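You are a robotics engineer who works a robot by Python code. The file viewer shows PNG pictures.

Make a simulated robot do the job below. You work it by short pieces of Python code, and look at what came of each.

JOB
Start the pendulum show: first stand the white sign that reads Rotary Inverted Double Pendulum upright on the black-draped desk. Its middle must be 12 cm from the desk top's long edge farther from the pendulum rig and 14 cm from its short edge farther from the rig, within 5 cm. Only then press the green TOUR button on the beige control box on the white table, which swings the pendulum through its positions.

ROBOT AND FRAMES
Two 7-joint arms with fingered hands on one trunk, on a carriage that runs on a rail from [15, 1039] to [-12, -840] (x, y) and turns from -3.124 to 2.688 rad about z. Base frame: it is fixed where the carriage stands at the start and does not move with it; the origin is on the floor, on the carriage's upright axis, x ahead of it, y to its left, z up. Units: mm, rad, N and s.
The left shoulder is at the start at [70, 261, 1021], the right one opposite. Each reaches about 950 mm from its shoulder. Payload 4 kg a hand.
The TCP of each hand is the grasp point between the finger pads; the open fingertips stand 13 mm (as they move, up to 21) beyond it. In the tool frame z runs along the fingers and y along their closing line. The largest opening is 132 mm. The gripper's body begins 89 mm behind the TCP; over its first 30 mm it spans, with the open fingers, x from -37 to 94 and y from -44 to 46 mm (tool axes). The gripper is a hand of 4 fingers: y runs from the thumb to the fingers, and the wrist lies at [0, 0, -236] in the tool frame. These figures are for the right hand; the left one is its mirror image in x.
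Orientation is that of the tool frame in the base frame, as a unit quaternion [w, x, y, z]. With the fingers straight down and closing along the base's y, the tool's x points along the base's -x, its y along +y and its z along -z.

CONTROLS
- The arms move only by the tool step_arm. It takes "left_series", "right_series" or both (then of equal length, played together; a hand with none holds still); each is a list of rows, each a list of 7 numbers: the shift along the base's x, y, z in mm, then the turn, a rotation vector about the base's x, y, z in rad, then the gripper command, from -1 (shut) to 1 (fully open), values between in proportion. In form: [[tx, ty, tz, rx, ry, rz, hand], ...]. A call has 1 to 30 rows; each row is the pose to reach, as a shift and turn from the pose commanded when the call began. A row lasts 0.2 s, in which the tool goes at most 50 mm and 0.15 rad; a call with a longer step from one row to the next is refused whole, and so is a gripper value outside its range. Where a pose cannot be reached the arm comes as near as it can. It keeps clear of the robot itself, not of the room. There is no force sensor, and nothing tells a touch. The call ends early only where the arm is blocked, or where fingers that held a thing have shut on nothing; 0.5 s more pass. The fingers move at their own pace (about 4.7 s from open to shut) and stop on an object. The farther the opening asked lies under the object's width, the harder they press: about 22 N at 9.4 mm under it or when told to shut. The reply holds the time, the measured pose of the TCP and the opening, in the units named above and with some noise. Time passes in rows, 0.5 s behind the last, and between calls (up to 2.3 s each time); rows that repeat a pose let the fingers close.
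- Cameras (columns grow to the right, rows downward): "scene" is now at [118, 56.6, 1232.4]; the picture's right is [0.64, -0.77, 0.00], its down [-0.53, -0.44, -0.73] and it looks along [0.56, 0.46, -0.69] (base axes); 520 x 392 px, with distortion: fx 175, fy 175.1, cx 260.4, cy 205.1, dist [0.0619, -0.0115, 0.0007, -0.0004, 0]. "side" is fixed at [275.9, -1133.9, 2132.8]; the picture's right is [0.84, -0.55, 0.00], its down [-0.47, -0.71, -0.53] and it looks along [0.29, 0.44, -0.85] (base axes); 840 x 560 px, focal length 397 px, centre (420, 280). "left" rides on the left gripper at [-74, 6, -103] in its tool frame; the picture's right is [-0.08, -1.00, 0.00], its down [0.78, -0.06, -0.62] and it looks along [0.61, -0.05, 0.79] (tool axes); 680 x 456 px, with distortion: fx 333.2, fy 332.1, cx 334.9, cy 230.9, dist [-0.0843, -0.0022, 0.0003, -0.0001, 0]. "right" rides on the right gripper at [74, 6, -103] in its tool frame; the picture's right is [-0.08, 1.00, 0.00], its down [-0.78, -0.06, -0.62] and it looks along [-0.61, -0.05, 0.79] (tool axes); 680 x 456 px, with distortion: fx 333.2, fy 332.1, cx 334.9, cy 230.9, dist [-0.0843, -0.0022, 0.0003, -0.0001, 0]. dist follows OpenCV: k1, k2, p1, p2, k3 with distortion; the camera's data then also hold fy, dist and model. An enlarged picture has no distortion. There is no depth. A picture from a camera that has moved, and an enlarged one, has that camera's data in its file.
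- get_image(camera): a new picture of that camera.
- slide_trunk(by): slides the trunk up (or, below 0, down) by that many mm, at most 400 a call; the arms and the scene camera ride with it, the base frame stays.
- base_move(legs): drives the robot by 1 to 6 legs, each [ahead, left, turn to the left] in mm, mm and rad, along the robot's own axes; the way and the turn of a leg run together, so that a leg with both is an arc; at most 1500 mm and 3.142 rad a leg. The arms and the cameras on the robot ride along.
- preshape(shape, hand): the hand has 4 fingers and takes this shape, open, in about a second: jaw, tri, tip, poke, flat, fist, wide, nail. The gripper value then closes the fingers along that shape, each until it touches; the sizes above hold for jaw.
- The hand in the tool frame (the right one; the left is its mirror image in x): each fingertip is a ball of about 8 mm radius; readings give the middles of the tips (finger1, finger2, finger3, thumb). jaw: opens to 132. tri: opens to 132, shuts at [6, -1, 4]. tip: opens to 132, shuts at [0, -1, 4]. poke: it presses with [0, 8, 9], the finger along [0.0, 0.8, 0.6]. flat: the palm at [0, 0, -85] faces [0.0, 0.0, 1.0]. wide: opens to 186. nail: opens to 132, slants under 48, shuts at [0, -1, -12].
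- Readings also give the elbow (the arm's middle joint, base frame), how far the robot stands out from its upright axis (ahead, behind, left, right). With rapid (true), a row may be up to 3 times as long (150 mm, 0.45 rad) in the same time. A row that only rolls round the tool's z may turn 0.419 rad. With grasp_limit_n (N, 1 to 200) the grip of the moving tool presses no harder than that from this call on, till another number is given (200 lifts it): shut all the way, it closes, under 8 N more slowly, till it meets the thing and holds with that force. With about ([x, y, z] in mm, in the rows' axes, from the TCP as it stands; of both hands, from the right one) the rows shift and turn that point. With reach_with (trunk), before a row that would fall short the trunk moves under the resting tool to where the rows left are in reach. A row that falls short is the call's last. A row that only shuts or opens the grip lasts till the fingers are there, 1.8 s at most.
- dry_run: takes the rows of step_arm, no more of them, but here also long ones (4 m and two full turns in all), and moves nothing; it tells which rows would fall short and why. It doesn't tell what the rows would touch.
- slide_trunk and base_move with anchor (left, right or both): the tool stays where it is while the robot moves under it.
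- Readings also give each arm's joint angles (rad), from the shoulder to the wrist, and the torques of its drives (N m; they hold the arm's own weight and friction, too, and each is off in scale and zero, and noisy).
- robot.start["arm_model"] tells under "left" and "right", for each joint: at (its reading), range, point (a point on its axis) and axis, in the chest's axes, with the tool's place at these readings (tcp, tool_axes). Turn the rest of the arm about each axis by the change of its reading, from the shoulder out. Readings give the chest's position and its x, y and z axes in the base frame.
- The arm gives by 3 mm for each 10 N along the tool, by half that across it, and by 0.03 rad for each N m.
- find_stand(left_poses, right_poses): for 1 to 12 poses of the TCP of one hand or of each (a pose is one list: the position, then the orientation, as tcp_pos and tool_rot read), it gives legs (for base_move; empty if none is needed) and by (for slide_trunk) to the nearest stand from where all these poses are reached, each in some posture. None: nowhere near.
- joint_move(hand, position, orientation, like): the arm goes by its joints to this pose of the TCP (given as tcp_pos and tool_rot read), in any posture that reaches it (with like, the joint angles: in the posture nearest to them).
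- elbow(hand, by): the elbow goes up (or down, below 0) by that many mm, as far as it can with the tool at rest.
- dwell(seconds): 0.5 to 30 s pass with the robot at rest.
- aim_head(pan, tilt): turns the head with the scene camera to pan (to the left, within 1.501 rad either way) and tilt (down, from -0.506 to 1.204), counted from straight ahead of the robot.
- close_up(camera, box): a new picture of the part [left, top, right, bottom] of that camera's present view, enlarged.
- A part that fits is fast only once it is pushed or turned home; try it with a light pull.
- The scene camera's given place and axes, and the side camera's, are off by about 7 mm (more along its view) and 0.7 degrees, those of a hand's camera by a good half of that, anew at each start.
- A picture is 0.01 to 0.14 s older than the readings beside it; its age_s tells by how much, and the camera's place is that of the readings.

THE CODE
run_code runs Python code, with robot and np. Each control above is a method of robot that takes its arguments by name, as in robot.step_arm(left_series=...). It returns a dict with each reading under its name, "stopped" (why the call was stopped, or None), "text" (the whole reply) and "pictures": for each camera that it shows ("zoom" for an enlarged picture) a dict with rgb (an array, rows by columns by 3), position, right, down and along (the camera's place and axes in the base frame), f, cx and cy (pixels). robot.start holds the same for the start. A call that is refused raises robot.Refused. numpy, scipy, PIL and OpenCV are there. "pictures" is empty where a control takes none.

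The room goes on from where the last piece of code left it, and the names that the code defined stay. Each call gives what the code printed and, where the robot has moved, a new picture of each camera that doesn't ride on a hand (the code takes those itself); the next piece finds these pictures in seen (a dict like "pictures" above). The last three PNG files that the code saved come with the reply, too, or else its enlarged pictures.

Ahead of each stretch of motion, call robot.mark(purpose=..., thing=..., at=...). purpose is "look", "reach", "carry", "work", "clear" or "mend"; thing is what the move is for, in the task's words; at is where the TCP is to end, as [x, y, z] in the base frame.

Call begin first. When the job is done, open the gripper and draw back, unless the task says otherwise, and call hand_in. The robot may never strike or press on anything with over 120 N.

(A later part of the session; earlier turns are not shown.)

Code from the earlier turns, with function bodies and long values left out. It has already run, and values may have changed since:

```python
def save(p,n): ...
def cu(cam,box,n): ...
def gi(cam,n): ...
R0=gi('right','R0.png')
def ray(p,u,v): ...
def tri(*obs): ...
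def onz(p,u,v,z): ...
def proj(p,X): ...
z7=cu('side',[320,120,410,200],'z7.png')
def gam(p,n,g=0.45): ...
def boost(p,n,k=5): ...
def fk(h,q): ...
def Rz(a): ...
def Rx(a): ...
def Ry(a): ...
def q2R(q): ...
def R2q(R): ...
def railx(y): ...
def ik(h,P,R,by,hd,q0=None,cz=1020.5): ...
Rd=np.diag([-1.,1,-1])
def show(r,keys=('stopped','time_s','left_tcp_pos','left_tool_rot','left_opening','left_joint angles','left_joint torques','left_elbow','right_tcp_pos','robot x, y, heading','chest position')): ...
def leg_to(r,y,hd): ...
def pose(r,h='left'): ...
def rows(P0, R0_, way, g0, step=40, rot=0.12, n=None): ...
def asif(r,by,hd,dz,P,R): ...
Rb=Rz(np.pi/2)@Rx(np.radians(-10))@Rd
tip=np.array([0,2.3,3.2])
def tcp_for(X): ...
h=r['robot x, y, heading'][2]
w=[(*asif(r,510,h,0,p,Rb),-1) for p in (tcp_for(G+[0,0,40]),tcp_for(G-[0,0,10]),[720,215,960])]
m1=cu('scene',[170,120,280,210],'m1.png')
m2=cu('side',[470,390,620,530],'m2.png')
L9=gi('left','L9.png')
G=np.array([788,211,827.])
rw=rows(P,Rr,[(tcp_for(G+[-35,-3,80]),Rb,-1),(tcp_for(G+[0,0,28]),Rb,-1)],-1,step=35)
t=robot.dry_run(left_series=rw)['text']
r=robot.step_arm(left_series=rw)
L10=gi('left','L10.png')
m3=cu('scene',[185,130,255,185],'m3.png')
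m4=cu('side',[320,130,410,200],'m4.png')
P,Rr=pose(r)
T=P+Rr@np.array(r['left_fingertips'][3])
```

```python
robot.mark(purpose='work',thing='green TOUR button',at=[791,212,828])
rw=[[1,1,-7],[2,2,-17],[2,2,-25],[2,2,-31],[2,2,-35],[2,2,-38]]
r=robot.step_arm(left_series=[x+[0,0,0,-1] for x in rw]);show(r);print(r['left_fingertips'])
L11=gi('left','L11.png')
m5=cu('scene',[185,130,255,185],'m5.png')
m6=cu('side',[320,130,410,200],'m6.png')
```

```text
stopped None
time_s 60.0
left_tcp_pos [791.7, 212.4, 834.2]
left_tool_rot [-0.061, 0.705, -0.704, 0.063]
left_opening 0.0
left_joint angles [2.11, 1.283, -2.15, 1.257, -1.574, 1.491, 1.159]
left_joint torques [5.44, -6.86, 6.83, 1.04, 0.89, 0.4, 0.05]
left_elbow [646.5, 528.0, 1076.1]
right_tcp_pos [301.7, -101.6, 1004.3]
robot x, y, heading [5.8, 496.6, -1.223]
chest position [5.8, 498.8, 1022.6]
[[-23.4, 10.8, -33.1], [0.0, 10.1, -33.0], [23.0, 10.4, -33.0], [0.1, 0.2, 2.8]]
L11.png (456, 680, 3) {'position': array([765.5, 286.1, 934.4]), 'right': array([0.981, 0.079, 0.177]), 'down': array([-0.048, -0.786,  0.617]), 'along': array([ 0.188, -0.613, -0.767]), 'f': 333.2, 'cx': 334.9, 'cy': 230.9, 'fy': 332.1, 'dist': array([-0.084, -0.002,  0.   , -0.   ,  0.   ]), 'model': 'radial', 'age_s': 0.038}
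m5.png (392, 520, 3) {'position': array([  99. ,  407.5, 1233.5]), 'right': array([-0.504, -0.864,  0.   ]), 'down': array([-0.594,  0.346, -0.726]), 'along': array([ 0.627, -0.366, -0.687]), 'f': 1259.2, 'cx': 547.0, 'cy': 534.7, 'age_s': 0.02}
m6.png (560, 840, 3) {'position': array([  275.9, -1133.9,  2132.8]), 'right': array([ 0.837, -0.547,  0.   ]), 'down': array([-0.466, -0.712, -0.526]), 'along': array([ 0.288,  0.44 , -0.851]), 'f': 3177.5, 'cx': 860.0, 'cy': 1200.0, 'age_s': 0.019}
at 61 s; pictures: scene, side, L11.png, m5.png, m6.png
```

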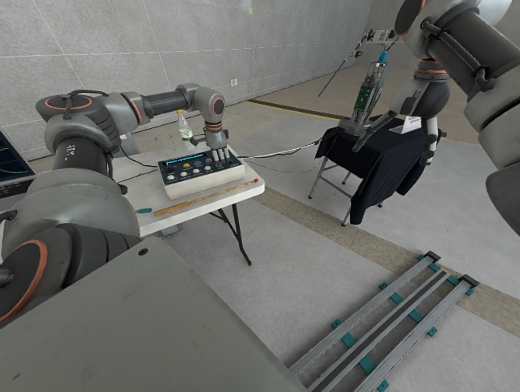

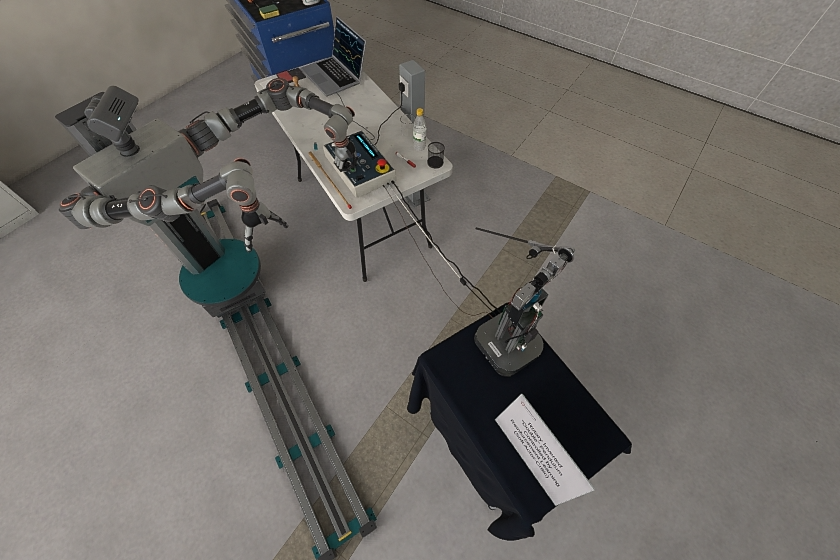

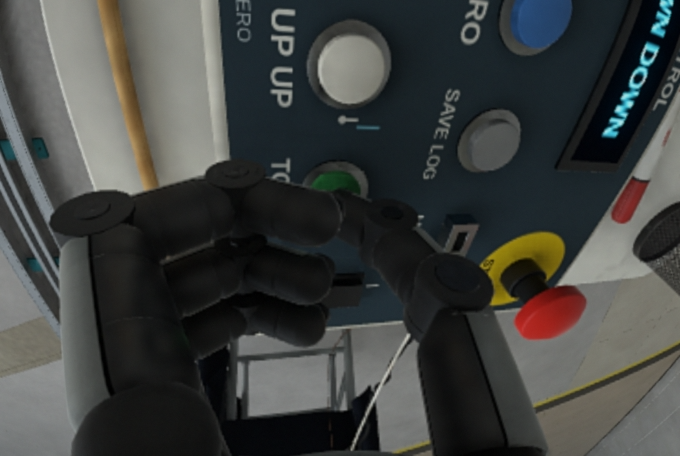

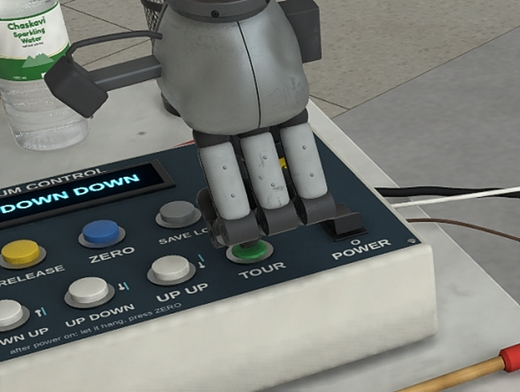

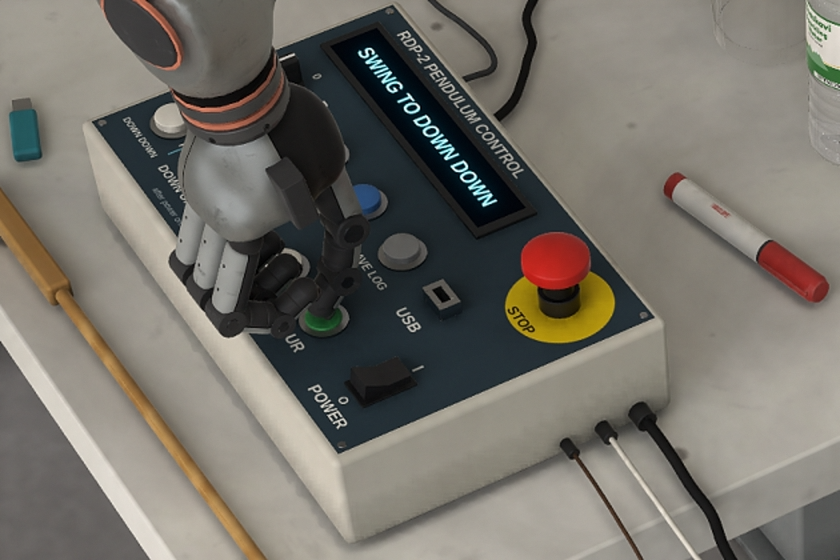

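```python
P,Rr=pose(r);Pc=P-[0,0,5]
robot.mark(purpose='clear',thing='green TOUR button',at=[650,200,990])
rw=rows(Pc,Rr,[(P+[-3,0,50],Rr,-1),([650,200,990],Rr,-1)],-1,step=38)
t=robot.dry_run(left_series=rw)['text'];print(t)
assert t.startswith('every')
r=robot.step_arm(left_series=rw)
r=robot.preshape(shape='jaw',hand='left');show(r)
n1=cu('side',[320,120,420,200],'n1.png')
n2=cu('side',[400,180,720,540],'n2.png')
```

```text
every row is in reach
left fingertips at the last pose, as now bent (base frame): [[633.0, 223.0, 1020.0], [633.0, 200.0, 1020.0], [633.0, 177.0, 1020.0], [650.0, 200.0, 986.0]]
stopped None
time_s 64.5
left_tcp_pos [649.7, 202.9, 989.6]
left_tool_rot [-0.064, 0.705, -0.704, 0.06]
left_opening 129.4
left_joint angles [2.356, 1.19, -2.018, 1.539, -1.485, 1.866, 1.494]
left_joint torques [8.82, -8.38, 11.83, -2.14, 0.51, -0.04, 0.02]
left_elbow [636.5, 519.3, 1129.5]
right_tcp_pos [302.7, -102.1, 1004.4]
robot x, y, heading [5.8, 496.6, -1.223]
chest position [7.1, 498.2, 1021.8]
n1.png (560, 840, 3) {'position': array([  275.9, -1133.9,  2132.8]), 'right': array([ 0.837, -0.547,  0.   ]), 'down': array([-0.466, -0.712, -0.526]), 'along': array([ 0.288,  0.44 , -0.851]), 'f': 2780.3, 'cx': 770.0, 'cy': 1120.0, 'age_s': 0.019}
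n2.png (560, 840, 3) {'position': array([  275.9, -1133.9,  2132.8]), 'right': array([ 0.837, -0.547,  0.   ]), 'down': array([-0.466, -0.712, -0.526]), 'along': array([ 0.288,  0.44 , -0.851]), 'f': 617.8, 'cx': 202.2, 'cy': 155.6, 'age_s': 0.033}
at 65 s; pictures: scene, side, n1.png, n2.png
```

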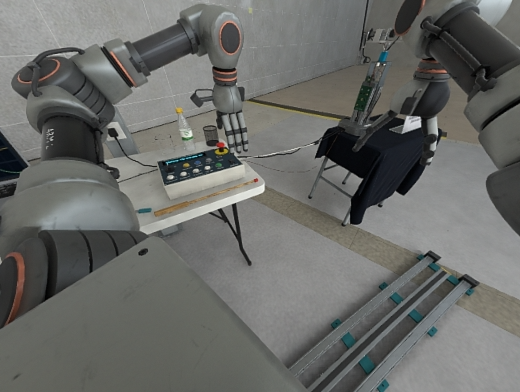

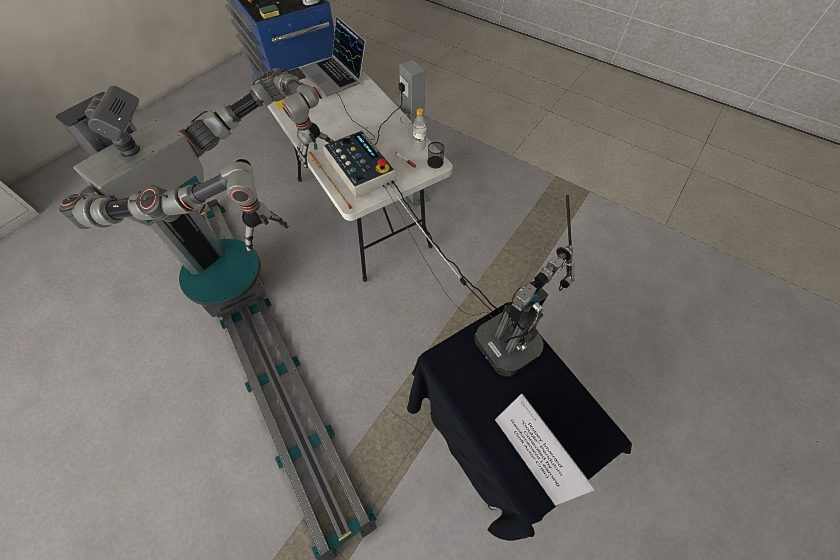

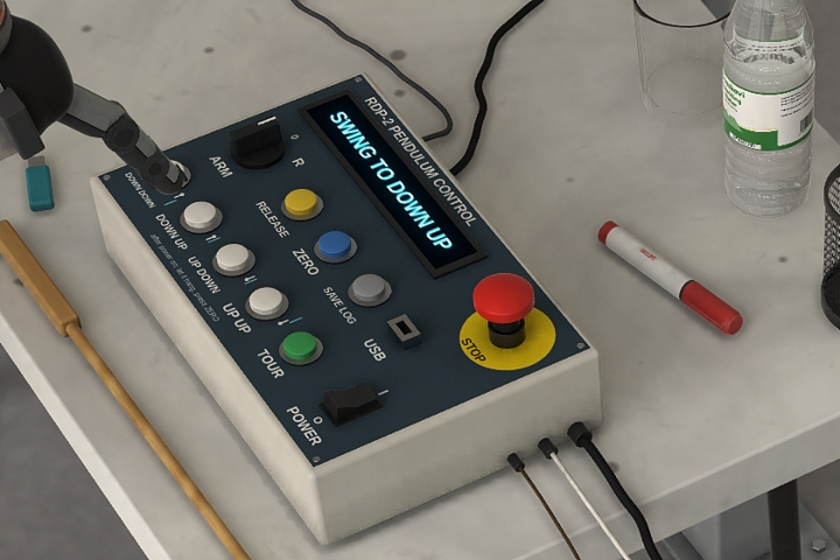

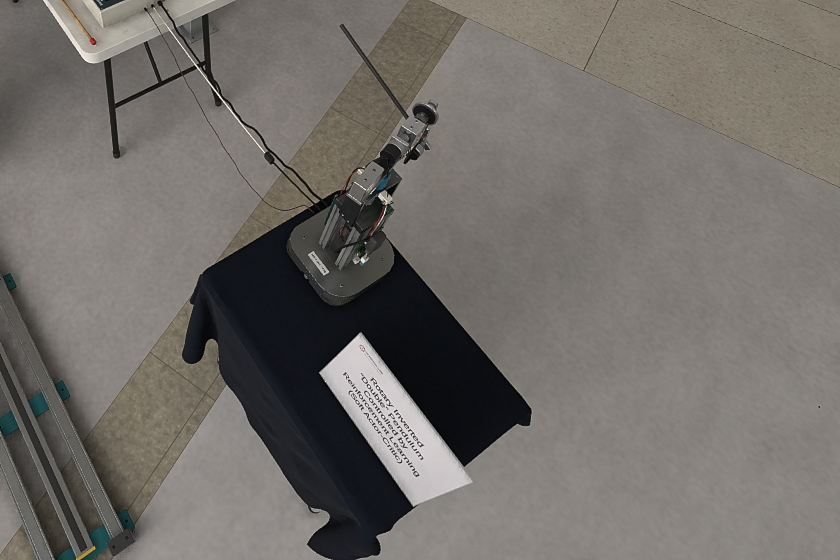

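```python
r=robot.dwell(seconds=12)
n1=cu('side',[320,120,420,200],'n1.png')
n3=cu('side',[470,390,620,530],'n3.png');gam(n3,'n3.png',.5)
```

```text
n1.png (560, 840, 3) {'position': array([  275.9, -1133.9,  2132.8]), 'right': array([ 0.837, -0.547,  0.   ]), 'down': array([-0.466, -0.712, -0.526]), 'along': array([ 0.288,  0.44 , -0.851]), 'f': 2780.3, 'cx': 770.0, 'cy': 1120.0, 'age_s': 0.024}
n3.png (560, 840, 3) {'position': array([  275.9, -1133.9,  2132.8]), 'right': array([ 0.837, -0.547,  0.   ]), 'down': array([-0.466, -0.712, -0.526]), 'along': array([ 0.288,  0.44 , -0.851]), 'f': 1588.7, 'cx': -80.0, 'cy': -440.0, 'age_s': 0.024}
at 78 s; pictures: scene, side, n1.png, n3.png
```

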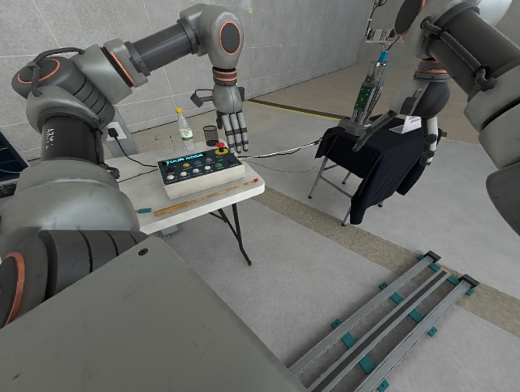

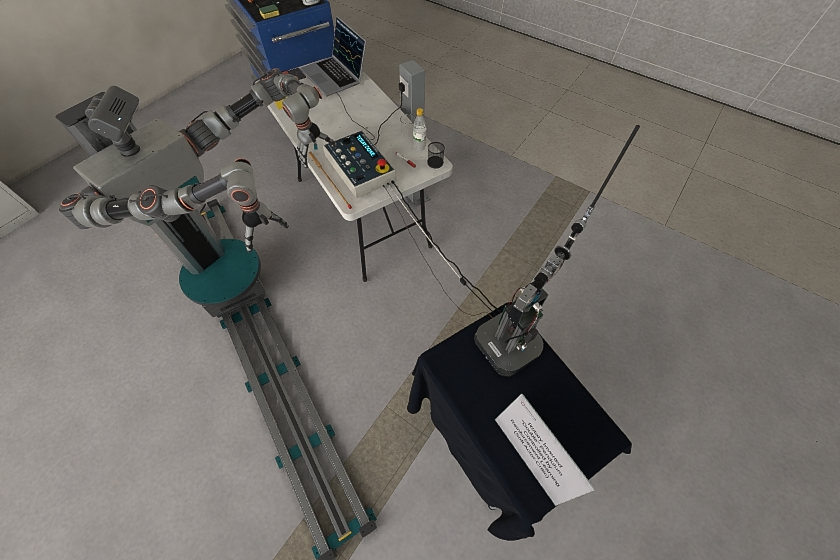

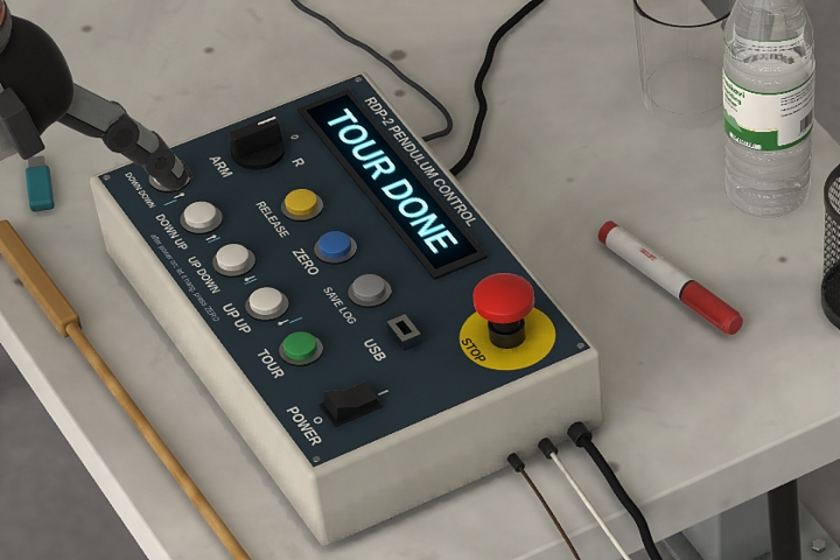

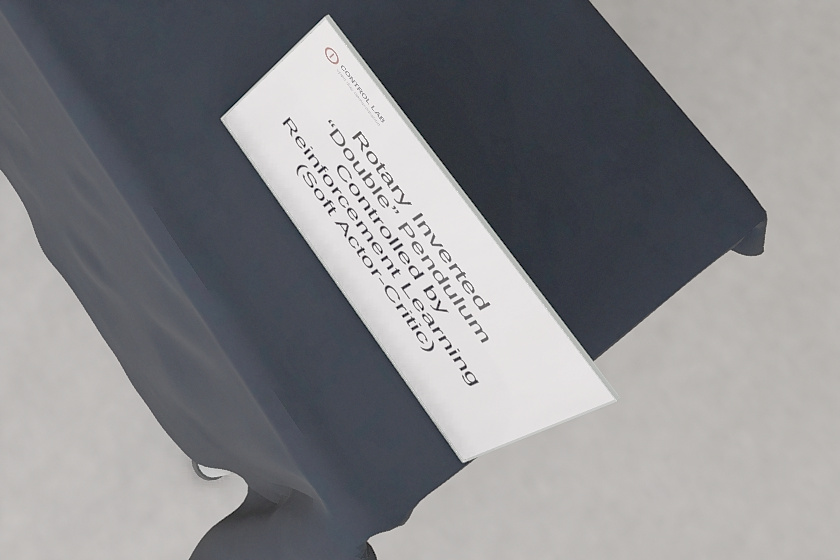

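Request:
hand_in()

```text
Handed in.
```

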